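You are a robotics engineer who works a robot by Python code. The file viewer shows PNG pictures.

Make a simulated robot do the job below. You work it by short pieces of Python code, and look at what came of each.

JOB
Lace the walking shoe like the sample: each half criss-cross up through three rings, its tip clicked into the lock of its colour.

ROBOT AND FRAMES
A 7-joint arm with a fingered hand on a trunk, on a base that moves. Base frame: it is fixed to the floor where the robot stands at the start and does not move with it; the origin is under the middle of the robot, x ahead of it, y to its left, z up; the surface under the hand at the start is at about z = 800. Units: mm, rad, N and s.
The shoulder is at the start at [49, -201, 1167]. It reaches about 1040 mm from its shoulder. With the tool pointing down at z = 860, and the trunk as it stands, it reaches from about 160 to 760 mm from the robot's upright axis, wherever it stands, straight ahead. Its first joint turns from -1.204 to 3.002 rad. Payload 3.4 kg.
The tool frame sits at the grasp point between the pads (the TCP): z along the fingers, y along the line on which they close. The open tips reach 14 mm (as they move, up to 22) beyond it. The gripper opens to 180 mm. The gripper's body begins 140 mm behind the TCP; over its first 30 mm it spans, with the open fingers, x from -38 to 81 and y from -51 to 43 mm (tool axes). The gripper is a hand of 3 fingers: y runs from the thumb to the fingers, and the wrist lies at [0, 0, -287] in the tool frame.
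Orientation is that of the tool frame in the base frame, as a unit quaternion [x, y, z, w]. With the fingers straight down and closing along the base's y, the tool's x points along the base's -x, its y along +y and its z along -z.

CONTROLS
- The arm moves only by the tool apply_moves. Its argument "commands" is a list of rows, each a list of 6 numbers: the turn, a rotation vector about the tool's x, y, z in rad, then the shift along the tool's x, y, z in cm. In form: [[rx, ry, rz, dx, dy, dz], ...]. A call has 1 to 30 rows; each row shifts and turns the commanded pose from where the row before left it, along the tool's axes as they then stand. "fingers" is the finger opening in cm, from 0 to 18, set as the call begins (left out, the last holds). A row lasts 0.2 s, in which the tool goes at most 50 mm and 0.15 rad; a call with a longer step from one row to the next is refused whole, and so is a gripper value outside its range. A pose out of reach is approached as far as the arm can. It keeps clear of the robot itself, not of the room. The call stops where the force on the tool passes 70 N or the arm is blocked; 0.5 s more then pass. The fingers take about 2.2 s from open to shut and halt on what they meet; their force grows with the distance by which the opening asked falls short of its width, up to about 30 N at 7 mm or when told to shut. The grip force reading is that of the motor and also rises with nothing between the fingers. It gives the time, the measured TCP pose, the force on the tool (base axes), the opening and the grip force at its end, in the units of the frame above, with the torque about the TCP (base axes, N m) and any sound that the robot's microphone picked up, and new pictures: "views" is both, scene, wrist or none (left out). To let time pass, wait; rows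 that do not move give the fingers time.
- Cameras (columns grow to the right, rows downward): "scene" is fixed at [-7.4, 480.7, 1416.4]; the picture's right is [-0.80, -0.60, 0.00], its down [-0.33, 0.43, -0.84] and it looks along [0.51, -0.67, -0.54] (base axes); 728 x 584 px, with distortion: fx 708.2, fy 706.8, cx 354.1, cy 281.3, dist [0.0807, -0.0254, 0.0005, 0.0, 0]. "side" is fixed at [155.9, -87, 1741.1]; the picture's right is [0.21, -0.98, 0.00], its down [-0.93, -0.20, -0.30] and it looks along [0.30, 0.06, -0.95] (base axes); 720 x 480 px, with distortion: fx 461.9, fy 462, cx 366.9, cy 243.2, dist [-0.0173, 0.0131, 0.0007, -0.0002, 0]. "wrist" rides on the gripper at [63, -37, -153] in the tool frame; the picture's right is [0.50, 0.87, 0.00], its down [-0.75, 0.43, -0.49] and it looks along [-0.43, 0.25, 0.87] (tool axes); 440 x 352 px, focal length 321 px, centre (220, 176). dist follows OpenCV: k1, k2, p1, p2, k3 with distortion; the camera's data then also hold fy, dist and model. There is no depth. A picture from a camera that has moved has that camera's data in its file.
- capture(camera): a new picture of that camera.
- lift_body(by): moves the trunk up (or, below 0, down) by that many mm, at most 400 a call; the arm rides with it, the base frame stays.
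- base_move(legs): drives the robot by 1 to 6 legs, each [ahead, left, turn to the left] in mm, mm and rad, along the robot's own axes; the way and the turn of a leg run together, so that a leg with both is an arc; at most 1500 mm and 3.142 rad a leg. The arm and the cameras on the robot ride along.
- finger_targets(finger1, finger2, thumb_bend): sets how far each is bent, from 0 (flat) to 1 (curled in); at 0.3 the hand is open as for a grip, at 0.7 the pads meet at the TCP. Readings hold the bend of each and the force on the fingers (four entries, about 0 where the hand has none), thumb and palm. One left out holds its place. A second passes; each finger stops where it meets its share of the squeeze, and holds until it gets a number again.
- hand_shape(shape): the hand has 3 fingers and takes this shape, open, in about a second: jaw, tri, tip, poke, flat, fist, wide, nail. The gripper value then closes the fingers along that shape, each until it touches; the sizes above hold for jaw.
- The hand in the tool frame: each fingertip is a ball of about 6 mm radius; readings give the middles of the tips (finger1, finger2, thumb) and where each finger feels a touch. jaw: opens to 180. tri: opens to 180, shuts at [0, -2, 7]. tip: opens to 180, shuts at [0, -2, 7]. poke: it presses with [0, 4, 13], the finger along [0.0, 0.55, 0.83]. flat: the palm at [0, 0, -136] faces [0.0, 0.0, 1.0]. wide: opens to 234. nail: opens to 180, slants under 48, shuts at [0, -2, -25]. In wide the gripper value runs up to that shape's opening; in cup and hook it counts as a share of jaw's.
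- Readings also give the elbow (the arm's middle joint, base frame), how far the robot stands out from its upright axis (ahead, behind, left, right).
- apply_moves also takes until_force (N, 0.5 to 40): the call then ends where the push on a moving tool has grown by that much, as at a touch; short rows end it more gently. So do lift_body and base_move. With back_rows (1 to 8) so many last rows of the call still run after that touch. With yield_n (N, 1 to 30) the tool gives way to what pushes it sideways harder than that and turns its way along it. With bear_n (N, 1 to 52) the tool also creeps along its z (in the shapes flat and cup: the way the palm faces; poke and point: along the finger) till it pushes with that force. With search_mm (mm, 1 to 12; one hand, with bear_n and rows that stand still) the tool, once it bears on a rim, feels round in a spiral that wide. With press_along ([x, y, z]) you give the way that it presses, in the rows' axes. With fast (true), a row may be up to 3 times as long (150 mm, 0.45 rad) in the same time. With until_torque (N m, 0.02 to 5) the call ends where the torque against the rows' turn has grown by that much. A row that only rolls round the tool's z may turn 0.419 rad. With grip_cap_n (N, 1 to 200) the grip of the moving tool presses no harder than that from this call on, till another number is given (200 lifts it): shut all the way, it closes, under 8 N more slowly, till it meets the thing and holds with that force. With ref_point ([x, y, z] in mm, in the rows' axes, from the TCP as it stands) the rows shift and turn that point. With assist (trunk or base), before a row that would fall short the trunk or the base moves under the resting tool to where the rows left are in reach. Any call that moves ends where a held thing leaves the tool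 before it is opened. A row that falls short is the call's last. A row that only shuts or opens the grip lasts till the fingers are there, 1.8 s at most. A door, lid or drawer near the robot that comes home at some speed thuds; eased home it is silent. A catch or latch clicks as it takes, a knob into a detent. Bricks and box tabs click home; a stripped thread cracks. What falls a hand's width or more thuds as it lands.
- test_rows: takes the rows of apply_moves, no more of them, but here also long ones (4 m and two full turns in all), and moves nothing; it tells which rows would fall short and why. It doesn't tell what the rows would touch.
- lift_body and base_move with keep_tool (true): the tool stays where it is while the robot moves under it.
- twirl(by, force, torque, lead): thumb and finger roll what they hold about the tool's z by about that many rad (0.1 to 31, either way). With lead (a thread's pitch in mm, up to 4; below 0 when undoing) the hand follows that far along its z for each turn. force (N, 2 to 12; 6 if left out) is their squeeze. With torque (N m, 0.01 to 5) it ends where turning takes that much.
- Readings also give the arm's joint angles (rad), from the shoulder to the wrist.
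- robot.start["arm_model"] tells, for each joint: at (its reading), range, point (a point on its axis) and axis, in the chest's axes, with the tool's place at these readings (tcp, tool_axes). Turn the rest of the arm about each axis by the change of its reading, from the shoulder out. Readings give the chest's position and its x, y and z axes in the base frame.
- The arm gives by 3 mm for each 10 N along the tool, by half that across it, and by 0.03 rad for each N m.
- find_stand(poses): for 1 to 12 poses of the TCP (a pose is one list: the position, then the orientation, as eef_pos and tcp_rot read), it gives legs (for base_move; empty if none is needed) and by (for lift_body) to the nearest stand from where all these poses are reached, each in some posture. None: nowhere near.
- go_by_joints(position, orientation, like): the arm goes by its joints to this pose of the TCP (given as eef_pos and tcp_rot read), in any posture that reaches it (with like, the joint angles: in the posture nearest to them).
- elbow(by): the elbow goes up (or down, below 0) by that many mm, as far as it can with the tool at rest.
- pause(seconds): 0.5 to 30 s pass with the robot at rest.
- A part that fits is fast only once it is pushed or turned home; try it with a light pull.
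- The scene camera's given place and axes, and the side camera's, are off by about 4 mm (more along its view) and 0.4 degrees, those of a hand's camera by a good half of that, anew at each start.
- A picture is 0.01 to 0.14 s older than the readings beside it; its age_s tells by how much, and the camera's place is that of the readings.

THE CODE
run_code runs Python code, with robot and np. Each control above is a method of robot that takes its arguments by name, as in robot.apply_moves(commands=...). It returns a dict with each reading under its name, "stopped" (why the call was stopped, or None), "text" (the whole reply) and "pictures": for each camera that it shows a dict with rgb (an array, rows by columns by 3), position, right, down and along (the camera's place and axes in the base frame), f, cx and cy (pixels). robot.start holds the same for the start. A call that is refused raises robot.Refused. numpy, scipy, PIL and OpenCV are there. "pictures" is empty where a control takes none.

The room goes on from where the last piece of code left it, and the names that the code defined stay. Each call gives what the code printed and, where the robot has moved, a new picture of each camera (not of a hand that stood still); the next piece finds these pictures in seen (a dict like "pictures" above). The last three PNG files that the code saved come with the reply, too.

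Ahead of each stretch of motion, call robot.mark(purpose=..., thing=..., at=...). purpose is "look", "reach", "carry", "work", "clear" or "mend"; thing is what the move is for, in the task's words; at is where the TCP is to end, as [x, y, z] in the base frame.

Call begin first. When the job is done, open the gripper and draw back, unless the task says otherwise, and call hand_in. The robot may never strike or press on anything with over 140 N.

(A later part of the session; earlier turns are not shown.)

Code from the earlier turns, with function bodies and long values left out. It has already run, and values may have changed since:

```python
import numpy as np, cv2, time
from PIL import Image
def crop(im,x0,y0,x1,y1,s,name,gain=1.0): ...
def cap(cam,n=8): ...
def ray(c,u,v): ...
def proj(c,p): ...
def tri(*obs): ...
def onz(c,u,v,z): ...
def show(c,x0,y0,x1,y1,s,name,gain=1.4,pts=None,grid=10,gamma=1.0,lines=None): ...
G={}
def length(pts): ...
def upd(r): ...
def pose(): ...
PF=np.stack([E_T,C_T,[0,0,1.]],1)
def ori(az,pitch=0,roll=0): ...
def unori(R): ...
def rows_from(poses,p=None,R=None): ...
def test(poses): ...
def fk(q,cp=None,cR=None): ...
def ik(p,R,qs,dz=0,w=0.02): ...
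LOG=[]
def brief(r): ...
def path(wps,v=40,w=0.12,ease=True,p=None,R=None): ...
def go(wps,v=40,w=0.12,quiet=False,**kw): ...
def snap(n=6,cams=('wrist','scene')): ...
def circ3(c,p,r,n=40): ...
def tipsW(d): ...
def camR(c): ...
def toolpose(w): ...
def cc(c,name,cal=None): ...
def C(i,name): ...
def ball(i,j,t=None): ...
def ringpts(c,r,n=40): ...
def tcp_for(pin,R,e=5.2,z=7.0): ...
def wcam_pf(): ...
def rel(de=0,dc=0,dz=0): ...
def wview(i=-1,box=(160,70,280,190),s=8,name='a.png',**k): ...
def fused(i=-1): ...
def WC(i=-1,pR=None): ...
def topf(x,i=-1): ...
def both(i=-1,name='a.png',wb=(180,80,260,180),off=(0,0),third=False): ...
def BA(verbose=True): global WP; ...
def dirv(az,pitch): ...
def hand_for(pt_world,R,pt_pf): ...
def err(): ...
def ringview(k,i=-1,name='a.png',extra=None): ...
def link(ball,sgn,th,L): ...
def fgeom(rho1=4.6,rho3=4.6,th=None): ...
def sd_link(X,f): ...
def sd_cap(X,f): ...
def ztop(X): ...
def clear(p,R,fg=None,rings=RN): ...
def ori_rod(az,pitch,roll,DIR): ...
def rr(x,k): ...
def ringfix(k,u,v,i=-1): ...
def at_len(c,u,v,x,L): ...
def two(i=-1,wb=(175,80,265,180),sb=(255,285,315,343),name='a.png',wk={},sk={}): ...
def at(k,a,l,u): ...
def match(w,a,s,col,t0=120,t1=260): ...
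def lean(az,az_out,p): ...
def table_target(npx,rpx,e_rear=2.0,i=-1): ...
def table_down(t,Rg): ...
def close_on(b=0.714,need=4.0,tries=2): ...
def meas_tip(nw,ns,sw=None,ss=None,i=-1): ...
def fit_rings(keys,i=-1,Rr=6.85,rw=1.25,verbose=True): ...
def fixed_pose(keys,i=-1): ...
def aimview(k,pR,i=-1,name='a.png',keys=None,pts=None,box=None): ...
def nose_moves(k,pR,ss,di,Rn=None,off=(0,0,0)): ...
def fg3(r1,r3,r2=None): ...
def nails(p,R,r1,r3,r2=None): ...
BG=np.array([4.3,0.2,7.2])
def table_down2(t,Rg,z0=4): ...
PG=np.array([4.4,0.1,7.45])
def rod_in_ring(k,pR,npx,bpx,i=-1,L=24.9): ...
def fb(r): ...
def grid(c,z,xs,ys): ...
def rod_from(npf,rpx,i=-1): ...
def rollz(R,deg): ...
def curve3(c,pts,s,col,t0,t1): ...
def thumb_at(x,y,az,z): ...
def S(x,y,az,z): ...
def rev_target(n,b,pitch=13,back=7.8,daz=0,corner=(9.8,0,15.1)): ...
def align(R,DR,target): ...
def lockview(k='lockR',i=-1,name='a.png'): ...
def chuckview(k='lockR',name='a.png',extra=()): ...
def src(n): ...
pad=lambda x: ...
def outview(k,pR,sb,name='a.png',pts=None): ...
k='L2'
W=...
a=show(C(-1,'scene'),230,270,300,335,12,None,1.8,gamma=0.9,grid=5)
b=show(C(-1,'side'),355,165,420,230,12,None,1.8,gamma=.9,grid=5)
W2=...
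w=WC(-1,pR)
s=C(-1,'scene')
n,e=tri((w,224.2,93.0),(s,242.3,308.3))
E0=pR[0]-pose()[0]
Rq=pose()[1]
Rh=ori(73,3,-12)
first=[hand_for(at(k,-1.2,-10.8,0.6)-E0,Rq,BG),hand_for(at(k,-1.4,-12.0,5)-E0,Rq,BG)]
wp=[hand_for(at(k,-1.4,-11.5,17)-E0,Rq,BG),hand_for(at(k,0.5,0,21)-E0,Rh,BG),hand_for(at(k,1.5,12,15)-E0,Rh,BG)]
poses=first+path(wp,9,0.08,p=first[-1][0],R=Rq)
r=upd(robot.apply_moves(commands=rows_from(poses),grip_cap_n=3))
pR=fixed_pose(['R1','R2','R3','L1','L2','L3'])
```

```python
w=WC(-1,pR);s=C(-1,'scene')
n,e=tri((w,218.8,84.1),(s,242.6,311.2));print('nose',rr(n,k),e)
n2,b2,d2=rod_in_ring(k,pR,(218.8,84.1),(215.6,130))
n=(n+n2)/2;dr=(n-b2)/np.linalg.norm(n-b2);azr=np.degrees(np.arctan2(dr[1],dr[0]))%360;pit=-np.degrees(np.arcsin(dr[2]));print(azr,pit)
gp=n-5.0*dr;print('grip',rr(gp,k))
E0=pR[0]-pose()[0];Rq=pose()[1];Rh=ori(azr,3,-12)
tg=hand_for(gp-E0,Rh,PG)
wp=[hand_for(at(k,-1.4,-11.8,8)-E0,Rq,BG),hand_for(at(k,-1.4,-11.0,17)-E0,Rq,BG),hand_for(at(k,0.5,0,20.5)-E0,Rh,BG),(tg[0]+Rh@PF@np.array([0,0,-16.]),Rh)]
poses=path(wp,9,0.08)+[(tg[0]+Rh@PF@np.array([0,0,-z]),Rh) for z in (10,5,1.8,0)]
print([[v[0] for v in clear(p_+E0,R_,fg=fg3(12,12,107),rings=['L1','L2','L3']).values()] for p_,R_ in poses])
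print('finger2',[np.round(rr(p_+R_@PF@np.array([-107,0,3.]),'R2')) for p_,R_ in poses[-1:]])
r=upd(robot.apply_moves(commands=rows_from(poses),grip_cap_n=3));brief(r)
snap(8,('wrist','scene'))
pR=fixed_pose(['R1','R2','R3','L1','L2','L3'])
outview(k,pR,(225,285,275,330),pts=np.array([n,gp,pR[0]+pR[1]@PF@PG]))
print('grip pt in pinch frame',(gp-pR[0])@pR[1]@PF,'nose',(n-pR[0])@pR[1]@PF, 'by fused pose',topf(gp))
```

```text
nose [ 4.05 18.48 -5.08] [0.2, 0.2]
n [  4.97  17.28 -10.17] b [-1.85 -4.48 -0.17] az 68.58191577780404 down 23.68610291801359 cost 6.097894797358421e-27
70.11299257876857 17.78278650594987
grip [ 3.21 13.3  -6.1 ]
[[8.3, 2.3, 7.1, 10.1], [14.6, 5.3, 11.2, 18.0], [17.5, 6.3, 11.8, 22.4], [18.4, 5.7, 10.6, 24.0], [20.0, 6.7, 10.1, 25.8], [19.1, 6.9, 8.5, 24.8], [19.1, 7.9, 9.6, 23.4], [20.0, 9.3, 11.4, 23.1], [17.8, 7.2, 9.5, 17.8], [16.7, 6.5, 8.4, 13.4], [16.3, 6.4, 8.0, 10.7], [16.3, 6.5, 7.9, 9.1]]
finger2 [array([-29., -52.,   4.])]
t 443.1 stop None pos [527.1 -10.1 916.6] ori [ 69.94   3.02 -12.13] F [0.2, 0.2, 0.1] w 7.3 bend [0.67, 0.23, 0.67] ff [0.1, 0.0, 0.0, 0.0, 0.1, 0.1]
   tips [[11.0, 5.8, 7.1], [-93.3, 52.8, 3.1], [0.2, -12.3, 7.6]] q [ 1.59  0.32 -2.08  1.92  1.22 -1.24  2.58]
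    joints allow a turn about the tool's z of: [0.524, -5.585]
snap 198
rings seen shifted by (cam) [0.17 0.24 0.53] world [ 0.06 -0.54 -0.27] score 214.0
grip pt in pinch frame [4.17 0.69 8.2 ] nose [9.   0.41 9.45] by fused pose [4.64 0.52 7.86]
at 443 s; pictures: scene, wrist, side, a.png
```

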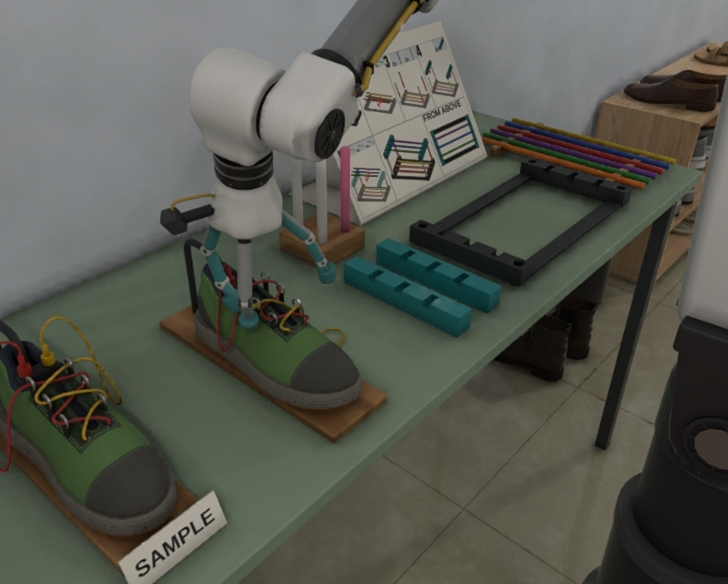

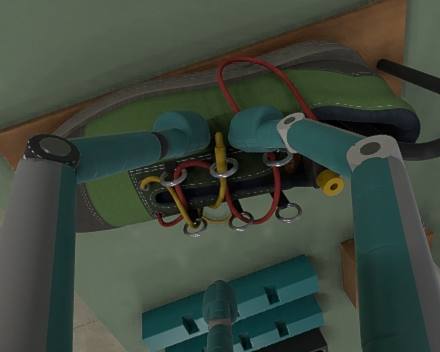

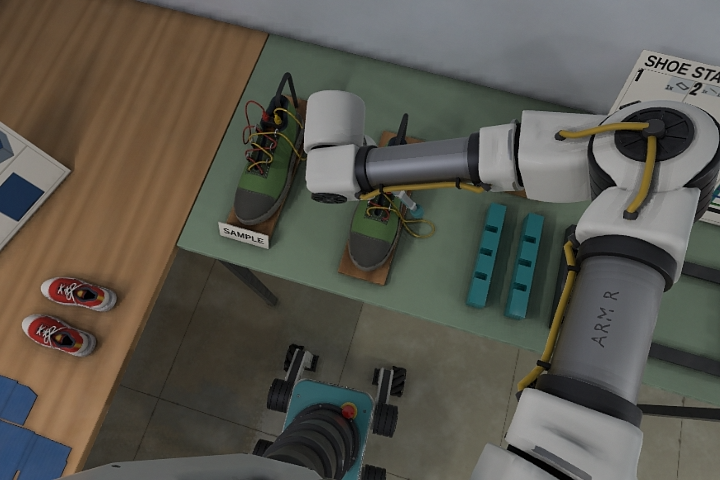

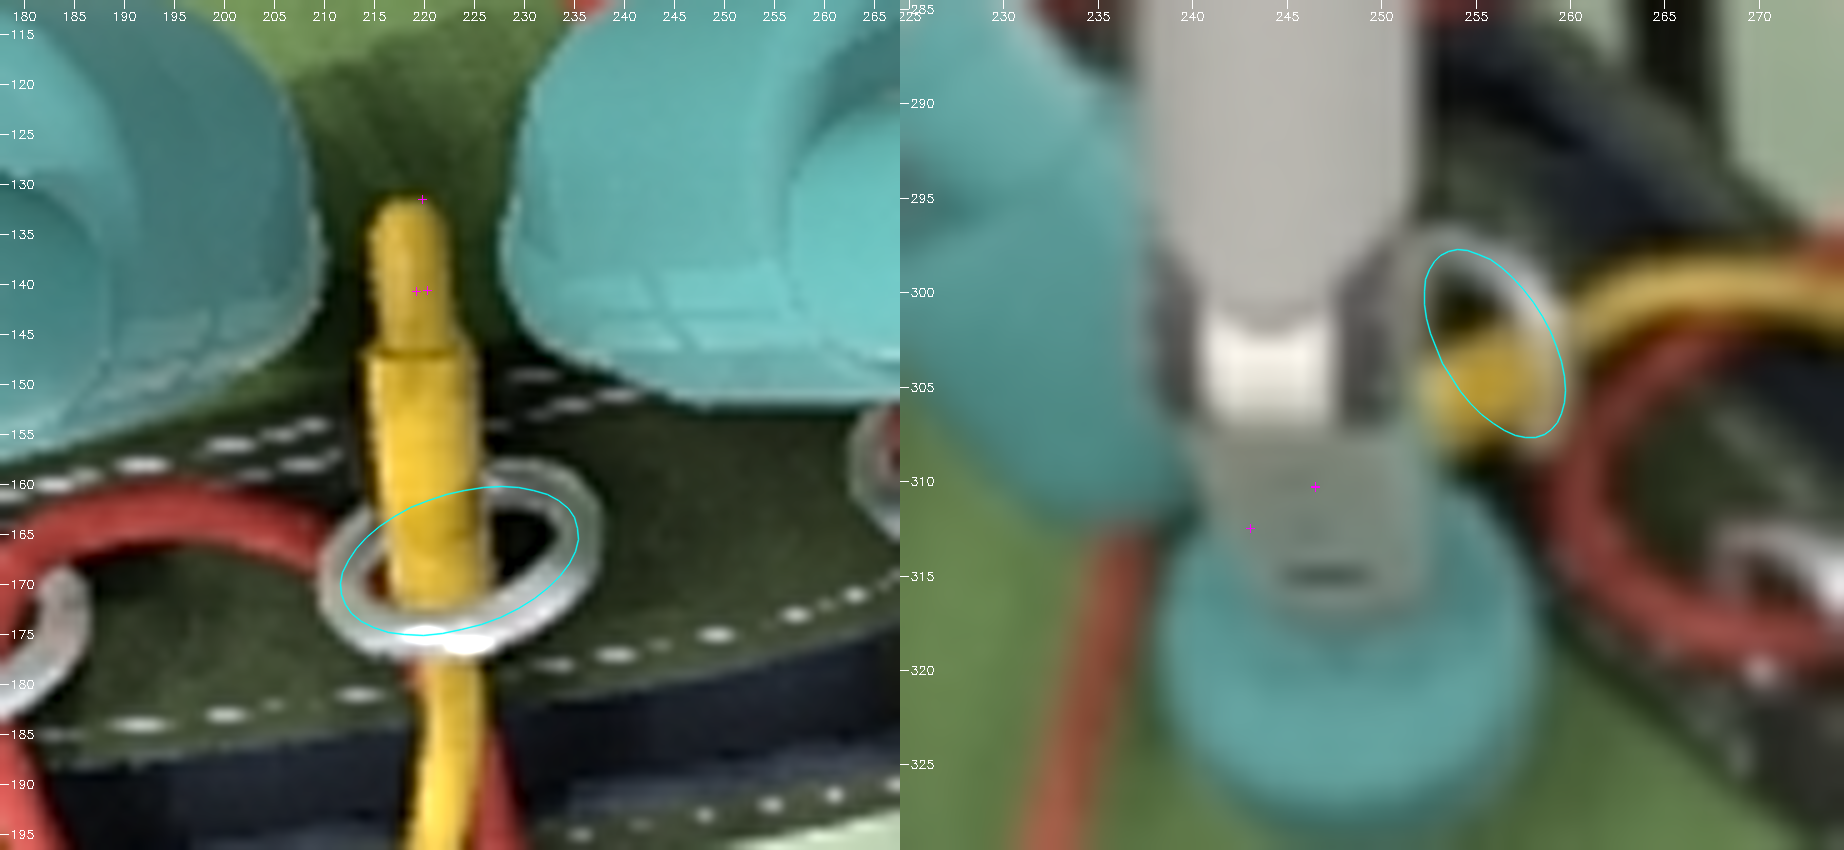

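```python
pR197=fixed_pose(['R1','R2','R3','L1','L2','L3'],197)
w=WC(-1,pR);w0=WC(197,pR197);s0=C(197,'scene')
for obs in ([(w,217.8,131.2),(s0,242.6,311.2)],[(w,217.8,131.2),(w0,218.8,84.1)],[(w,217.8,131.2),(w0,218.8,84.1),(s0,242.6,311.2)]):
    x,e=tri(*obs);print(rr(x,k),e,'in pinch frame',(x-pR[0])@pR[1]@PF)
for obs in ([(w,219.3,146.3),(s0,248.3,308.3)],[(w,219.3,146.3),(w0,217.6,99.7)]):
    x,e=tri(*obs);print('step',rr(x,k),e,'in pinch frame',(x-pR[0])@pR[1]@PF)
s=C(-1,'scene')
Image.fromarray(np.hstack([show(c,235,290,270,320,24,None,1.8,gamma=.85,grid=5,pts=proj(c,np.array([at(k,4.05,18.5,-5.1),at(k,4.97,17.3,-10.2),G[k]]))) for c in (s0,s)])).save('a.png')
```

```text
rings seen shifted by (cam) [ 0.76  0.3  -1.02] world [0.52 0.07 1.2 ] score 101.4
[ 3.21 19.77 -4.27] [0.3, 0.3] in pinch frame [10.28 -0.61  5.72]
[ 4.04 17.93 -8.03] [0.5, 0.5] in pinch frame [ 8.94 -0.13  9.76]
[ 3.69 18.96 -4.96] [0.8, 0.7, 0.2] in pinch frame [ 9.67 -0.09  6.58]
step [ 1.55 11.62 -3.23] [0.1, 0.1] in pinch frame [1.94 0.17 5.27]
step [ 1.99 10.42 -5.21] [0.3, 0.3] in pinch frame [1.02 0.47 7.41]
at 443 s; pictures: a.png
```

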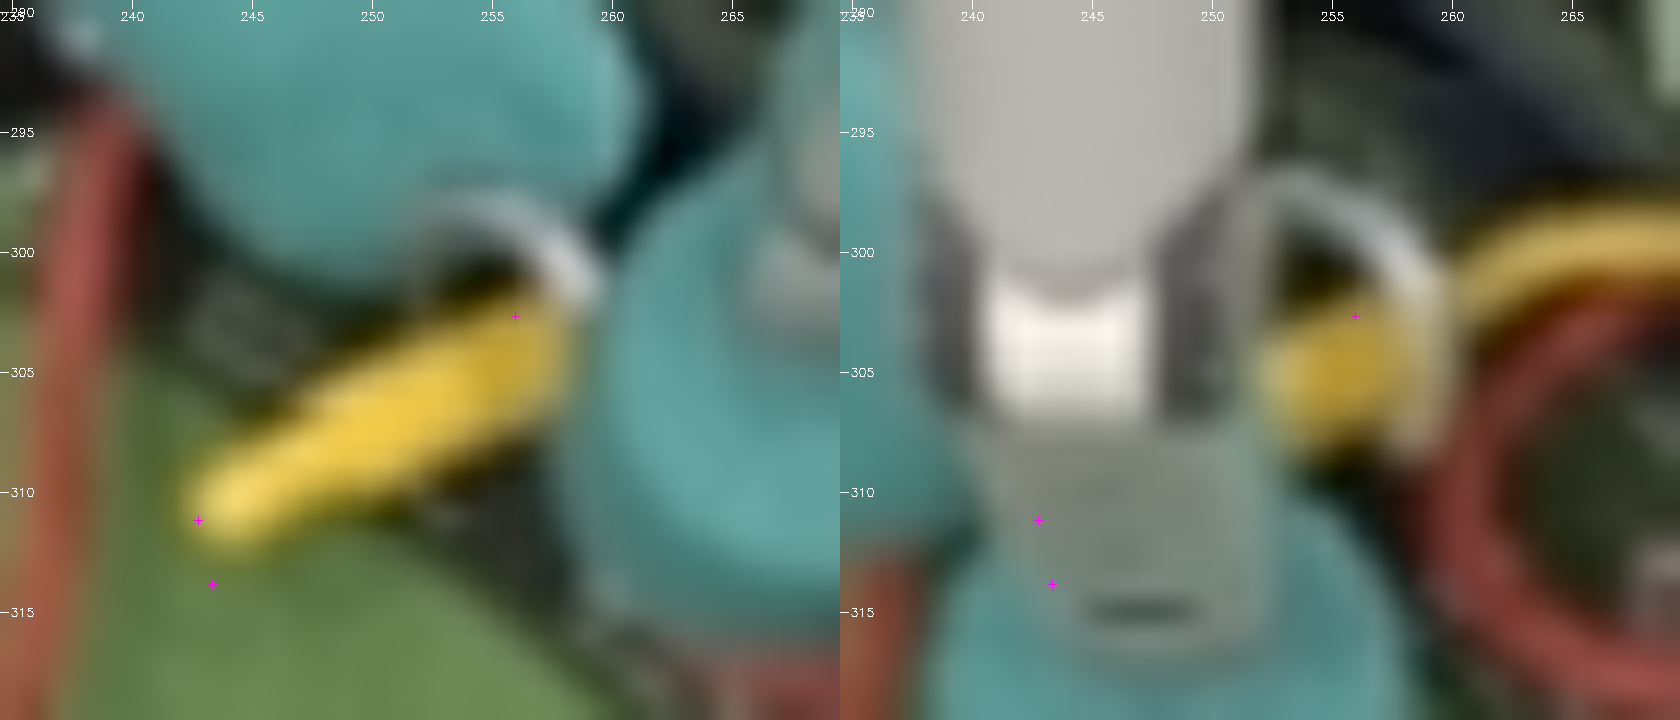

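```python
r=upd(robot.apply_moves(commands=rows_from([rel(0.4,-0.3,-1.4)]*2)));brief(r)
snap(4,('wrist',))
r=upd(robot.finger_targets(finger1=0.700,thumb_bend=0.700));brief(r)
if min(r['finger forces'][0],r['finger forces'][4])<1.3:
    r=upd(robot.finger_targets(finger1=0.702,thumb_bend=0.702));brief(r)
print(np.array(r['fingertips'])@PF,np.array([t for t in r['touch'] if t is not None and not isinstance(t,str)])@PF if 'touch' in r else '')
snap(6,('wrist','scene'))
ims=[show(C(i,'wrist'),195,105,250,185,10,None,2.6,gamma=0.75,grid=5) for i in (181,-2,-1)]
Image.fromarray(np.hstack(ims)).save('a.png')
```

```text
t 443.7 stop None pos [526.7 -11.6 917.6] ori [ 69.9    3.09 -12.04] F [0.4, -0.2, 1.0] w 7.3 bend [0.67, 0.23, 0.67] ff [0.0, 0.1, 0.1, 0.0, 0.0, 0.0]
   tips [[11.0, 5.8, 7.1], [-93.3, 52.8, 3.1], [0.2, -12.3, 7.6]] q [ 1.59  0.32 -2.08  1.92  1.22 -1.24  2.58]
    joints allow a turn about the tool's z of: [0.524, -5.585]
snap 199
t 445.0 stop None pos [526.7 -11.3 917.8] ori [ 69.94   3.02 -12.13] F [0.6, -0.3, 0.7] w 0.2 bend [0.69, 0.23, 0.7] ff [1.8, 0.0, 0.0, 0.0, 1.7, 0.1]
   tips [[6.1, 5.1, 7.9], [-93.3, 52.8, 3.1], [0.0, -5.2, 6.5]] q [ 1.59  0.32 -2.08  1.92  1.22 -1.24  2.58]
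    mean force: [-0.09, 0.26, 0.05] | touch: [[3.4, 2.7, 9.0], -, [2.5, -2.1, 9.0]]
[[   2.73    7.47    7.9 ]
 [-107.2    -0.92    3.1 ]
 [   2.6    -4.5     6.5 ]] [[ 1.59  4.04  9.  ]
 [ 3.22 -0.57  9.  ]]
snap 200
at 445 s; pictures: scene, wrist, side, a.png
```

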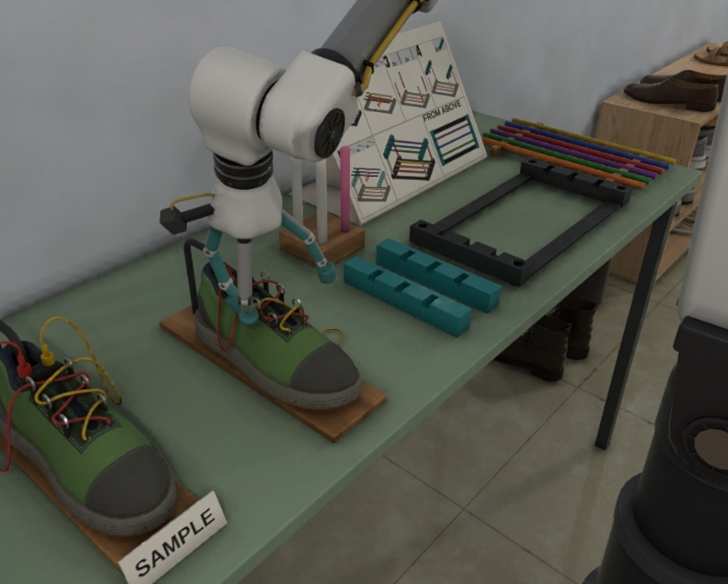

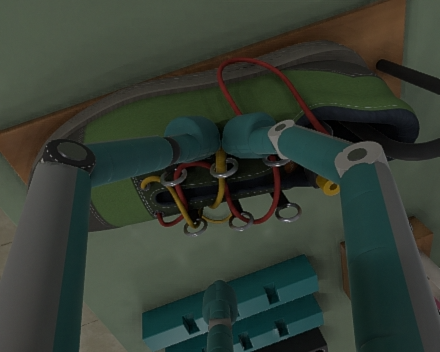

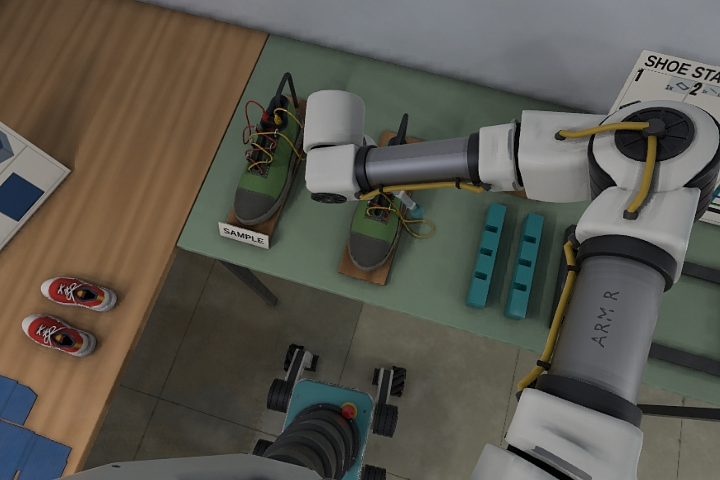

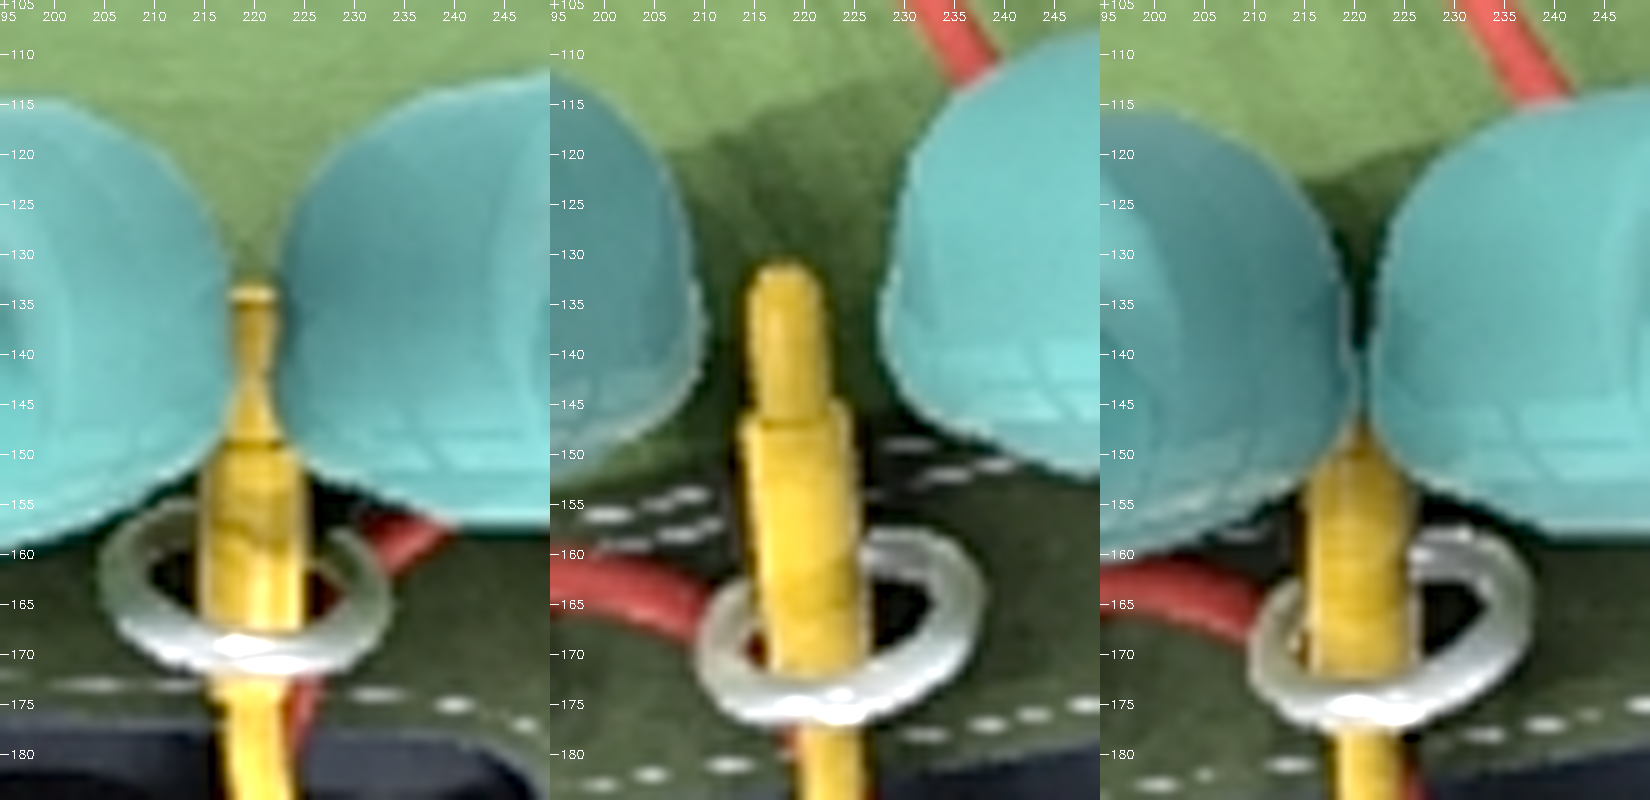

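```python
snap(12,('wrist','scene','side'))
ims=[show(C(i,'wrist'),205,120,237,182,14,None,3.6,gamma=0.6,grid=5) for i in (181,199,200,-1)]
Image.fromarray(np.hstack(ims)).save('a.png')
Image.fromarray(np.hstack([show(C(i,'scene'),235,290,280,325,20,None,1.8,gamma=.85,grid=5) for i in (198,-1)])).save('b.png')
for i in (75,76,77,104,109,110,181,182,200):
    r_=LOG[i]['r'];print(i,r_['finger forces'],r_['grip_width'],np.round(np.array(r_['fingertips'])[[0,2]]@PF,1).tolist(),[np.round(np.array(t)@PF,1).tolist() for t in r_.get('touch',[]) if t is not None and not isinstance(t,str)])
```

```text
snap 201
75 [0.4, 0.0, 0.1, 0.0, 0.4, 0.0] 0.7 [[4.6, 8.0, 7.0], [4.3, -8.1, 6.9]] []
76 [1.6, 0.1, 0.0, 0.0, 1.6, 0.1] 0.0 [[3.7, 7.1, 8.2], [3.7, -6.8, 7.0]] [[3.9, 1.9, 8.0], [3.6, -1.4, 7.3]]
77 [1.5, 0.0, 0.0, 0.1, 1.6, 0.1] 0.0 [[3.7, 7.1, 8.2], [3.7, -6.8, 7.0]] [[3.7, 1.8, 8.1], [2.6, -2.2, 8.4]]
104 [1.8, 0.1, 0.0, 0.0, 1.9, 0.1] 0.0 [[3.4, 6.3, 6.5], [3.9, -7.1, 8.0]] [[3.3, 1.0, 7.5], [2.6, -1.6, 7.7]]
109 [2.1, 0.0, 0.0, 0.0, 2.4, 0.1] 0.0 [[4.0, 6.5, 8.2], [4.7, -7.7, 7.8]] [[3.7, 2.2, 8.7], [3.2, -3.0, 7.7]]
110 [1.7, 0.0, 0.0, 0.0, 1.7, 0.1] 0.0 [[4.0, 6.5, 8.2], [3.8, -6.7, 7.2]] [[2.4, 2.4, 9.0], [1.8, -2.4, 9.2]]
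181 [1.9, 0.1, 0.1, 0.0, 2.0, 0.1] 0.0 [[3.4, 7.9, 7.9], [3.1, -5.8, 7.7]] [[3.2, 1.5, 8.3], [2.9, -1.1, 8.5]]
182 [2.0, 0.0, 0.0, 0.1, 2.2, 0.1] 0.0 [[4.0, 6.6, 7.8], [3.1, -5.8, 7.7]] [[3.9, 1.8, 8.3], [3.8, -0.7, 7.3]]
200 [1.8, 0.0, 0.0, 0.0, 1.7, 0.1] 0.2 [[2.7, 7.5, 7.9], [2.6, -4.5, 6.5]] [[1.6, 4.0, 9.0], [3.2, -0.6, 9.0]]
at 445 s; pictures: a.png, b.png
```

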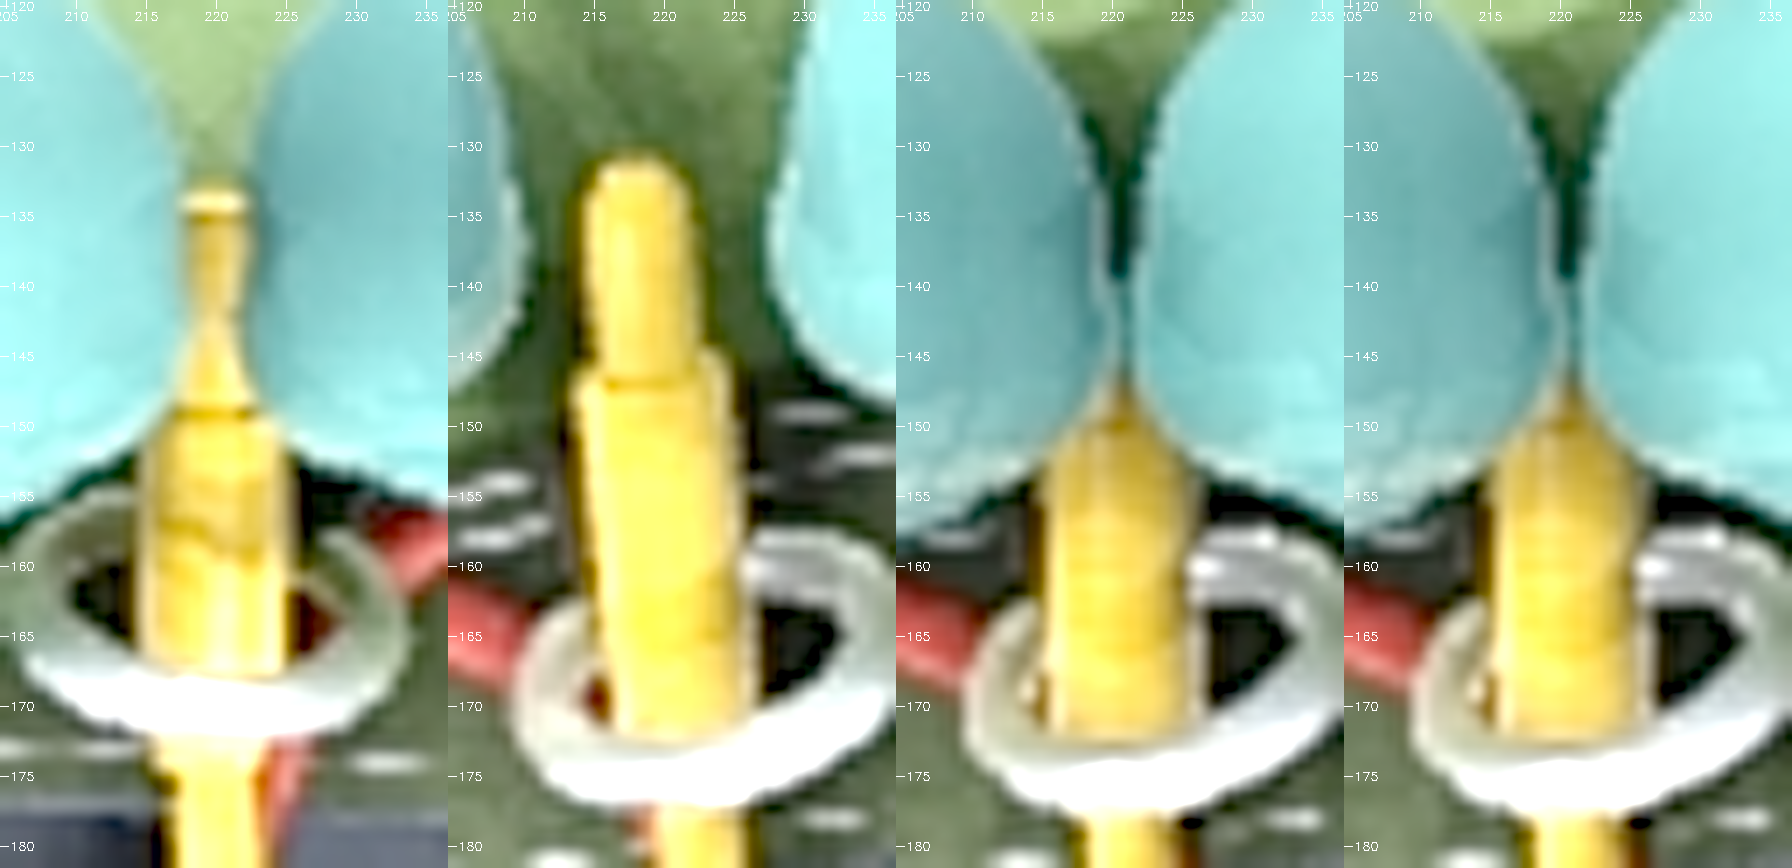

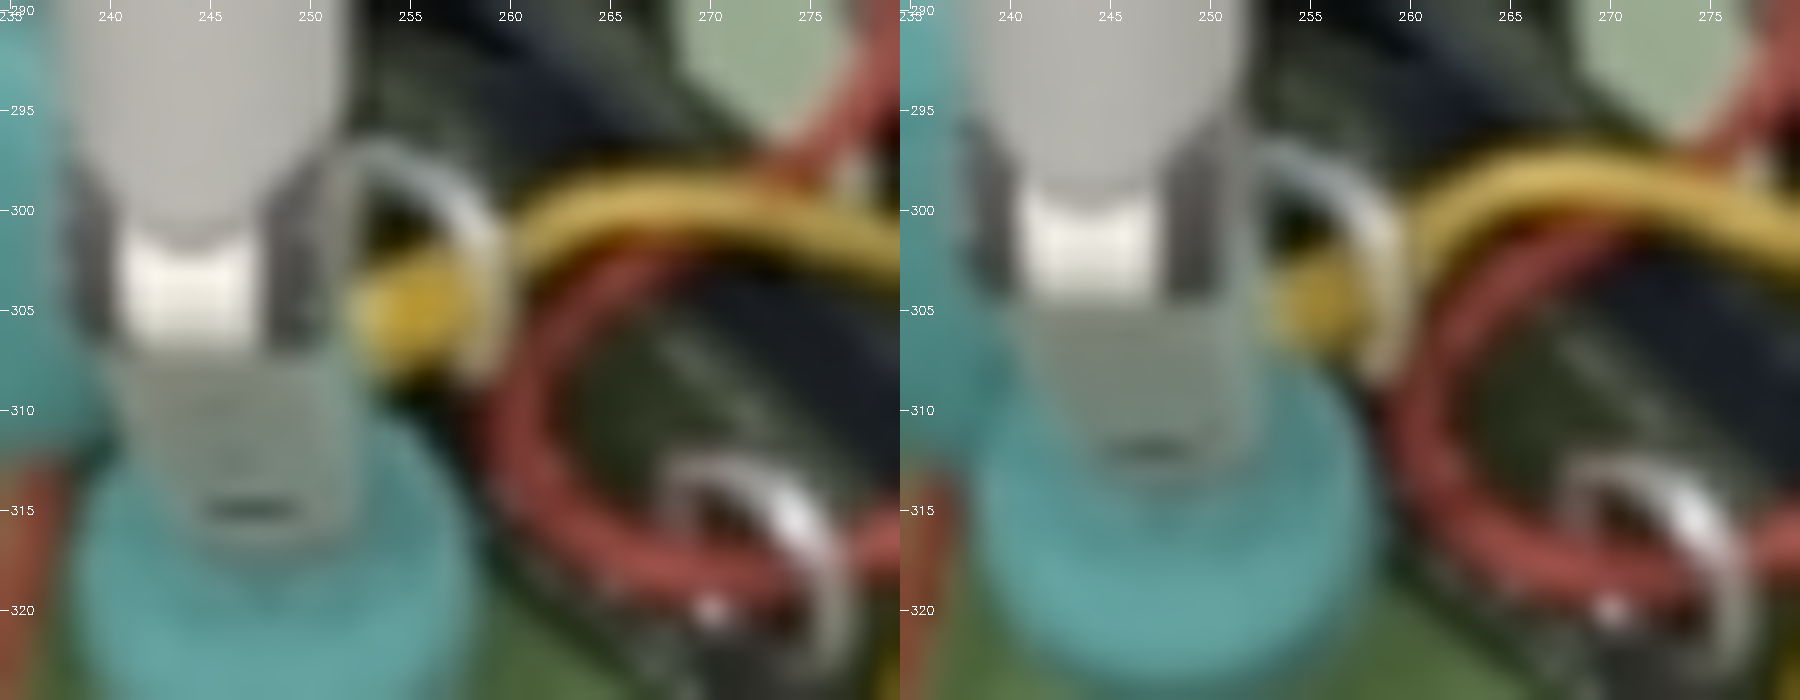

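```python
robot.mark(purpose='mend',thing='pinch on the yellow tip outside the second left ring',at=[float(x) for x in rel(0,0,2.2)[0]])
r=upd(robot.finger_targets(finger1=0.682,thumb_bend=0.682));brief(r)
r=upd(robot.apply_moves(commands=rows_from([rel(-0.2,0,1.1),rel(-0.4,0,2.2),rel(-0.4,0,2.2)])));brief(r)
snap(10,('wrist','scene'))
pR=fixed_pose(['R1','R2','R3','L1','L2','L3'])
ims=[show(C(i,'wrist'),200,120,240,185,12,None,2.6,gamma=0.7,grid=5) for i in (180,198,199,-1)]
Image.fromarray(np.hstack(ims)).save('a.png')
Image.fromarray(np.hstack([show(C(i,'scene'),235,290,280,325,20,None,1.8,gamma=.85,grid=5) for i in (198,-1)])).save('b.png')
print('PG rel ring',rr(pR[0]+pR[1]@PF@PG,k))
for i in (198,199,200):
    q=fixed_pose(['R1','R2','R3','L1','L2','L3'],i);print(i,rr(q[0]+q[1]@PF@PG,k))
```

```text
t 446.3 stop None pos [526.7 -11.4 917.8] ori [ 69.9    3.09 -12.04] F [-0.2, -0.2, 0.1] w 4.3 bend [0.68, 0.23, 0.69] ff [0.1, 0.1, 0.1, 0.0, 0.0, 0.1]
   tips [[8.7, 5.6, 7.0], [-93.3, 52.8, 3.1], [0.1, -10.9, 8.4]] q [ 1.59  0.32 -2.08  1.92  1.22 -1.24  2.58]
    mean force: [0.04, -0.11, 0.2]
t 447.1 stop None pos [526.3 -11.  916.6] ori [ 69.94   3.02 -12.13] F [0.1, -0.9, -0.8] w 4.4 bend [0.68, 0.23, 0.68] ff [0.1, 0.0, 0.0, 0.0, 0.0, 0.0]
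   tips [[8.7, 5.6, 7.0], [-93.3, 52.8, 3.1], [0.1, -10.9, 8.4]] q [ 1.58  0.32 -2.08  1.92  1.21 -1.24  2.58]
    joints allow a turn about the tool's z of: [0.524, -5.585]
snap 202
rings seen shifted by (cam) [0.59 0.18 0.72] world [ 0.47 -0.73 -0.37] score 206.8
PG rel ring [ 1.97 13.59 -6.78]
rings seen shifted by (cam) [0.17 0.24 0.53] world [ 0.06 -0.54 -0.27] score 214.0
198 [ 2.57 13.76 -5.5 ]
rings seen shifted by (cam) [0.85 0.48 0.98] world [ 0.59 -1.2  -0.38] score 212.7
199 [ 2.58 13.81 -5.17]
rings seen shifted by (cam) [0.89 0.57 1.27] world [ 0.58 -1.44 -0.56] score 182.5
200 [ 2.52 14.35 -4.78]
at 447 s; pictures: scene, wrist, side, a.png, b.png
```

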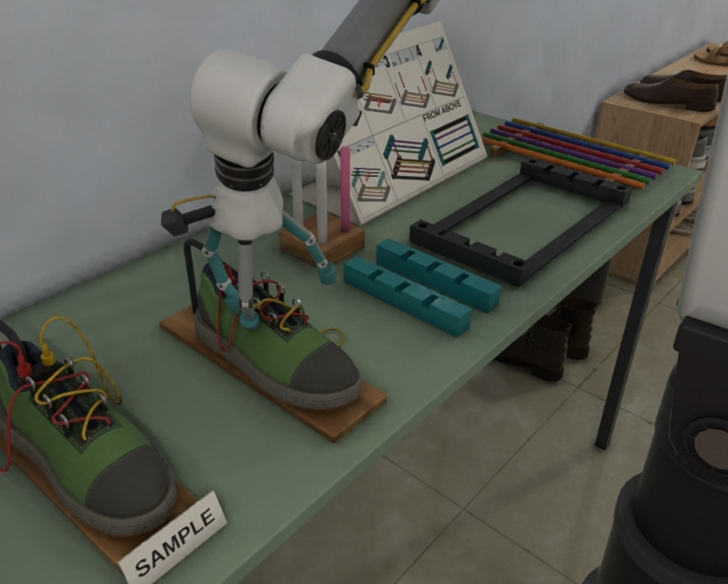

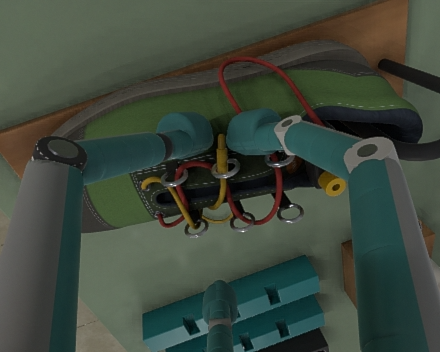

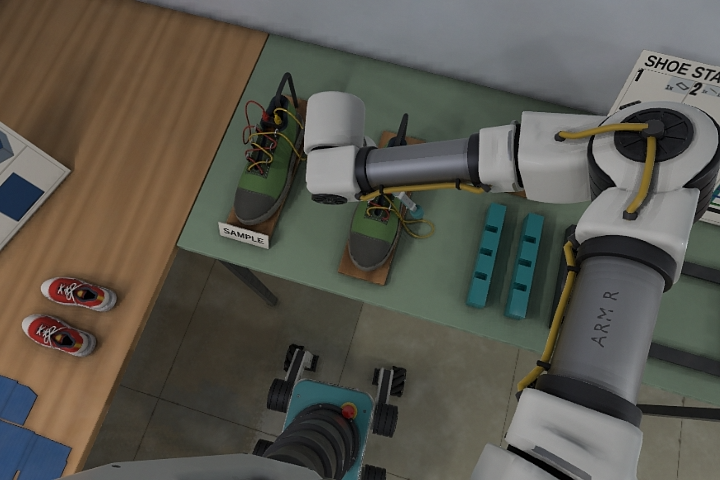

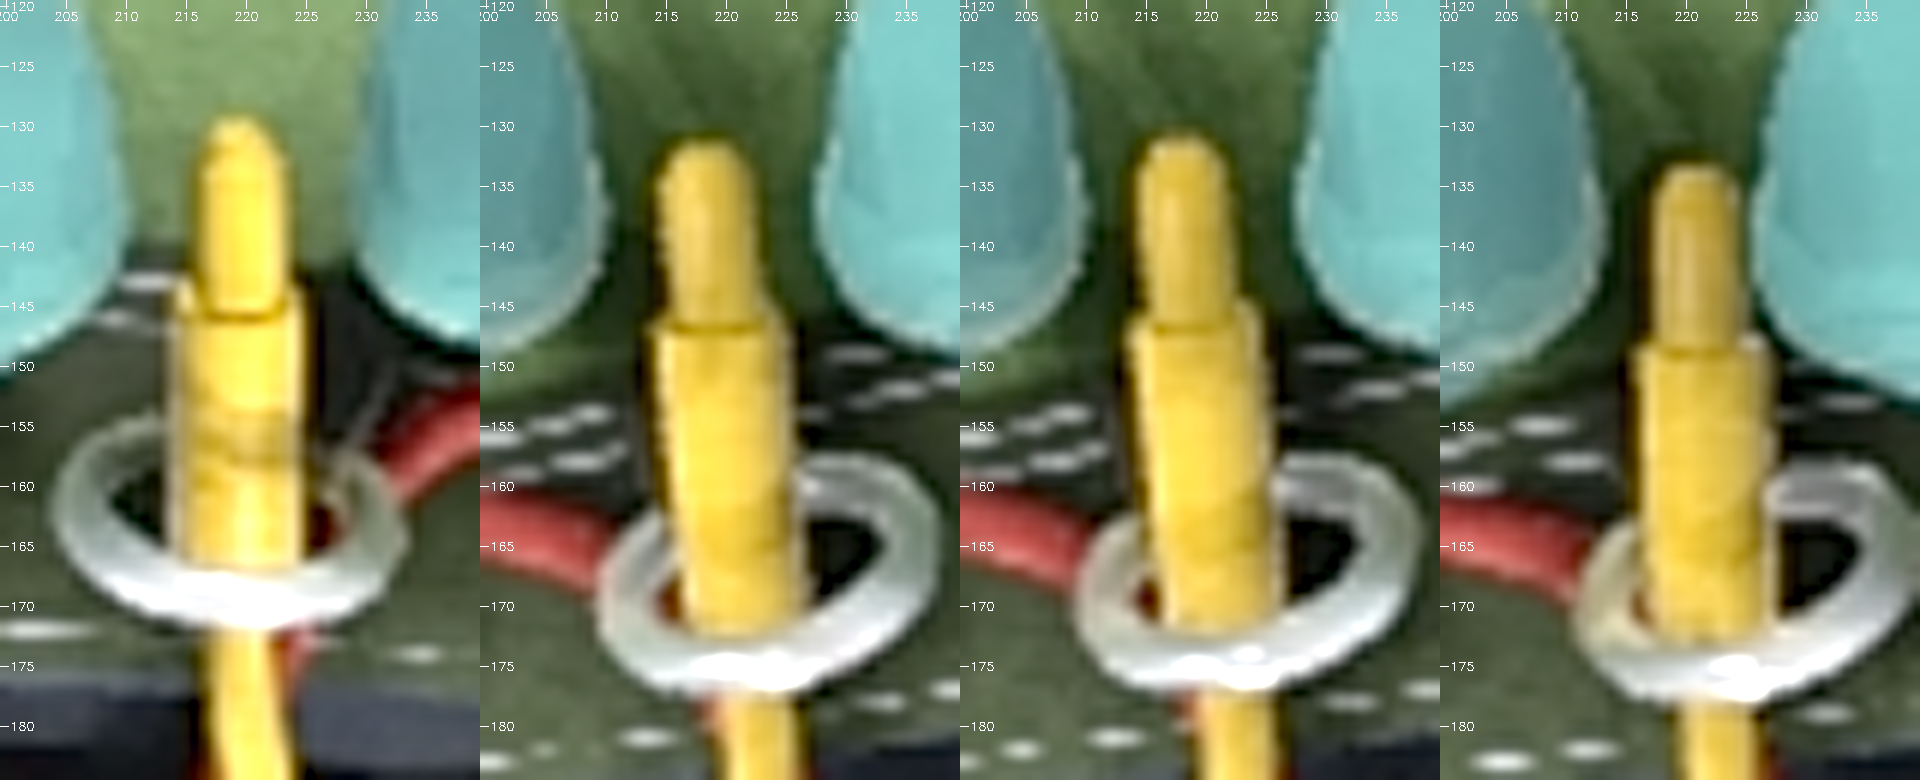

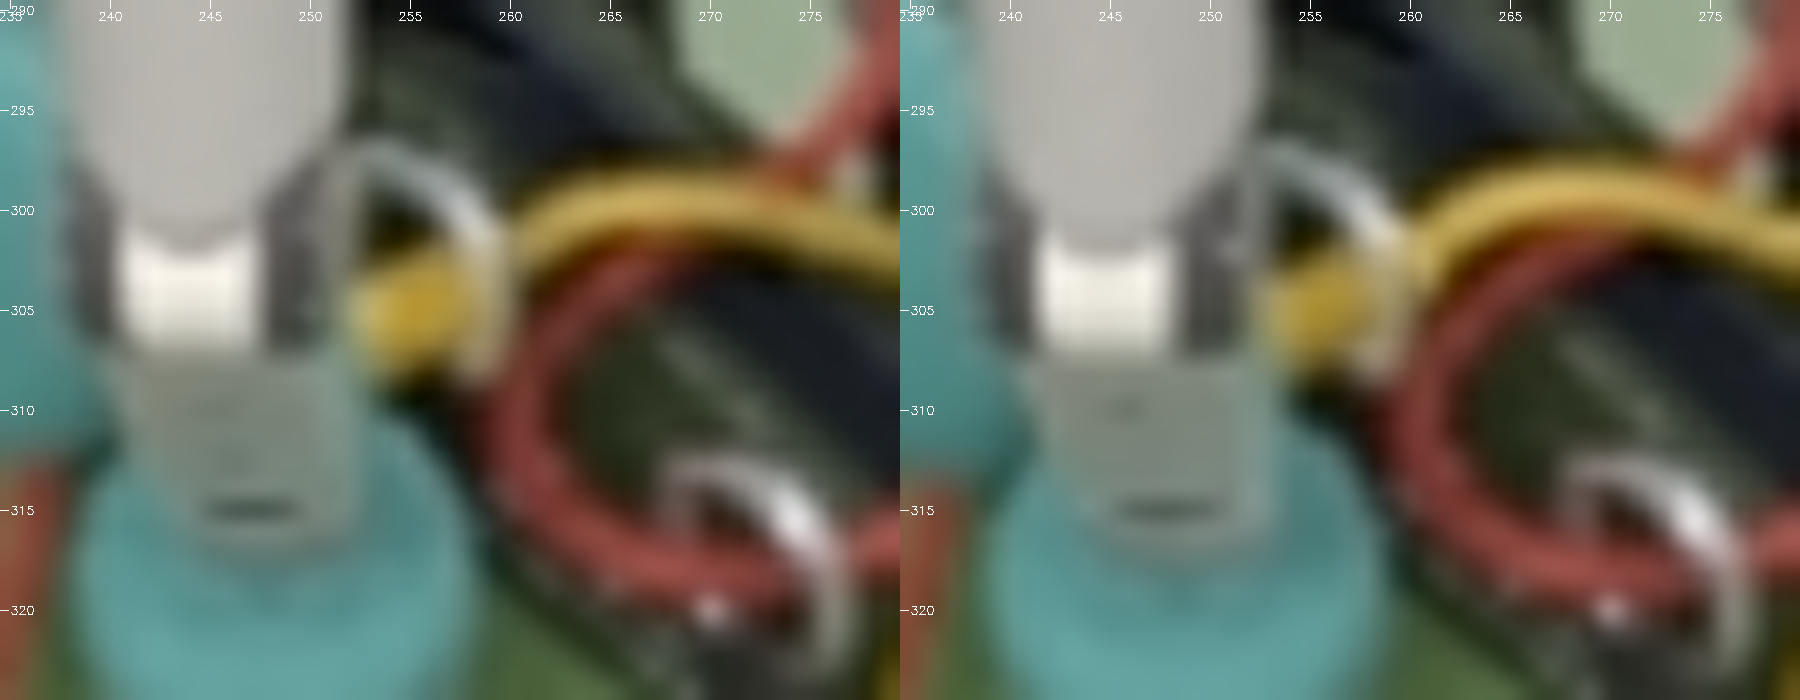

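```python
r=upd(robot.finger_targets(finger1=0.699,thumb_bend=0.699));brief(r)
print(np.array(r['fingertips'])@PF,[np.round(np.array(t)@PF,1).tolist() for t in r.get('touch',[]) if t is not None and not isinstance(t,str)])
snap(8,('wrist','scene'))
ims=[show(C(i,'wrist'),200,120,240,185,12,None,3.0,gamma=0.65,grid=5) for i in (181,200,202,-1)]
Image.fromarray(np.hstack(ims)).save('a.png')
Image.fromarray(np.hstack([show(C(i,'scene'),235,290,280,325,20,None,1.8,gamma=.85,grid=5) for i in (202,-1)])).save('b.png')
```

```text
t 447.9 stop None pos [526.4 -11.2 916.4] ori [ 69.9    3.09 -12.04] F [-0.8, 0.0, 0.6] w 0.8 bend [0.69, 0.23, 0.69] ff [0.2, 0.0, 0.1, 0.0, 0.2, 0.0]
   tips [[7.5, 3.2, 7.9], [-93.3, 52.8, 3.1], [-0.3, -9.2, 8.3]] q [ 1.58  0.32 -2.08  1.92  1.21 -1.24  2.58]
    mean force: [0.04, -0.34, -0.1]
[[   4.9     6.52    7.9 ]
 [-107.2    -0.92    3.1 ]
 [   4.34   -8.12    8.3 ]] []
snap 203
at 448 s; pictures: scene, wrist, side, a.png, b.png
```

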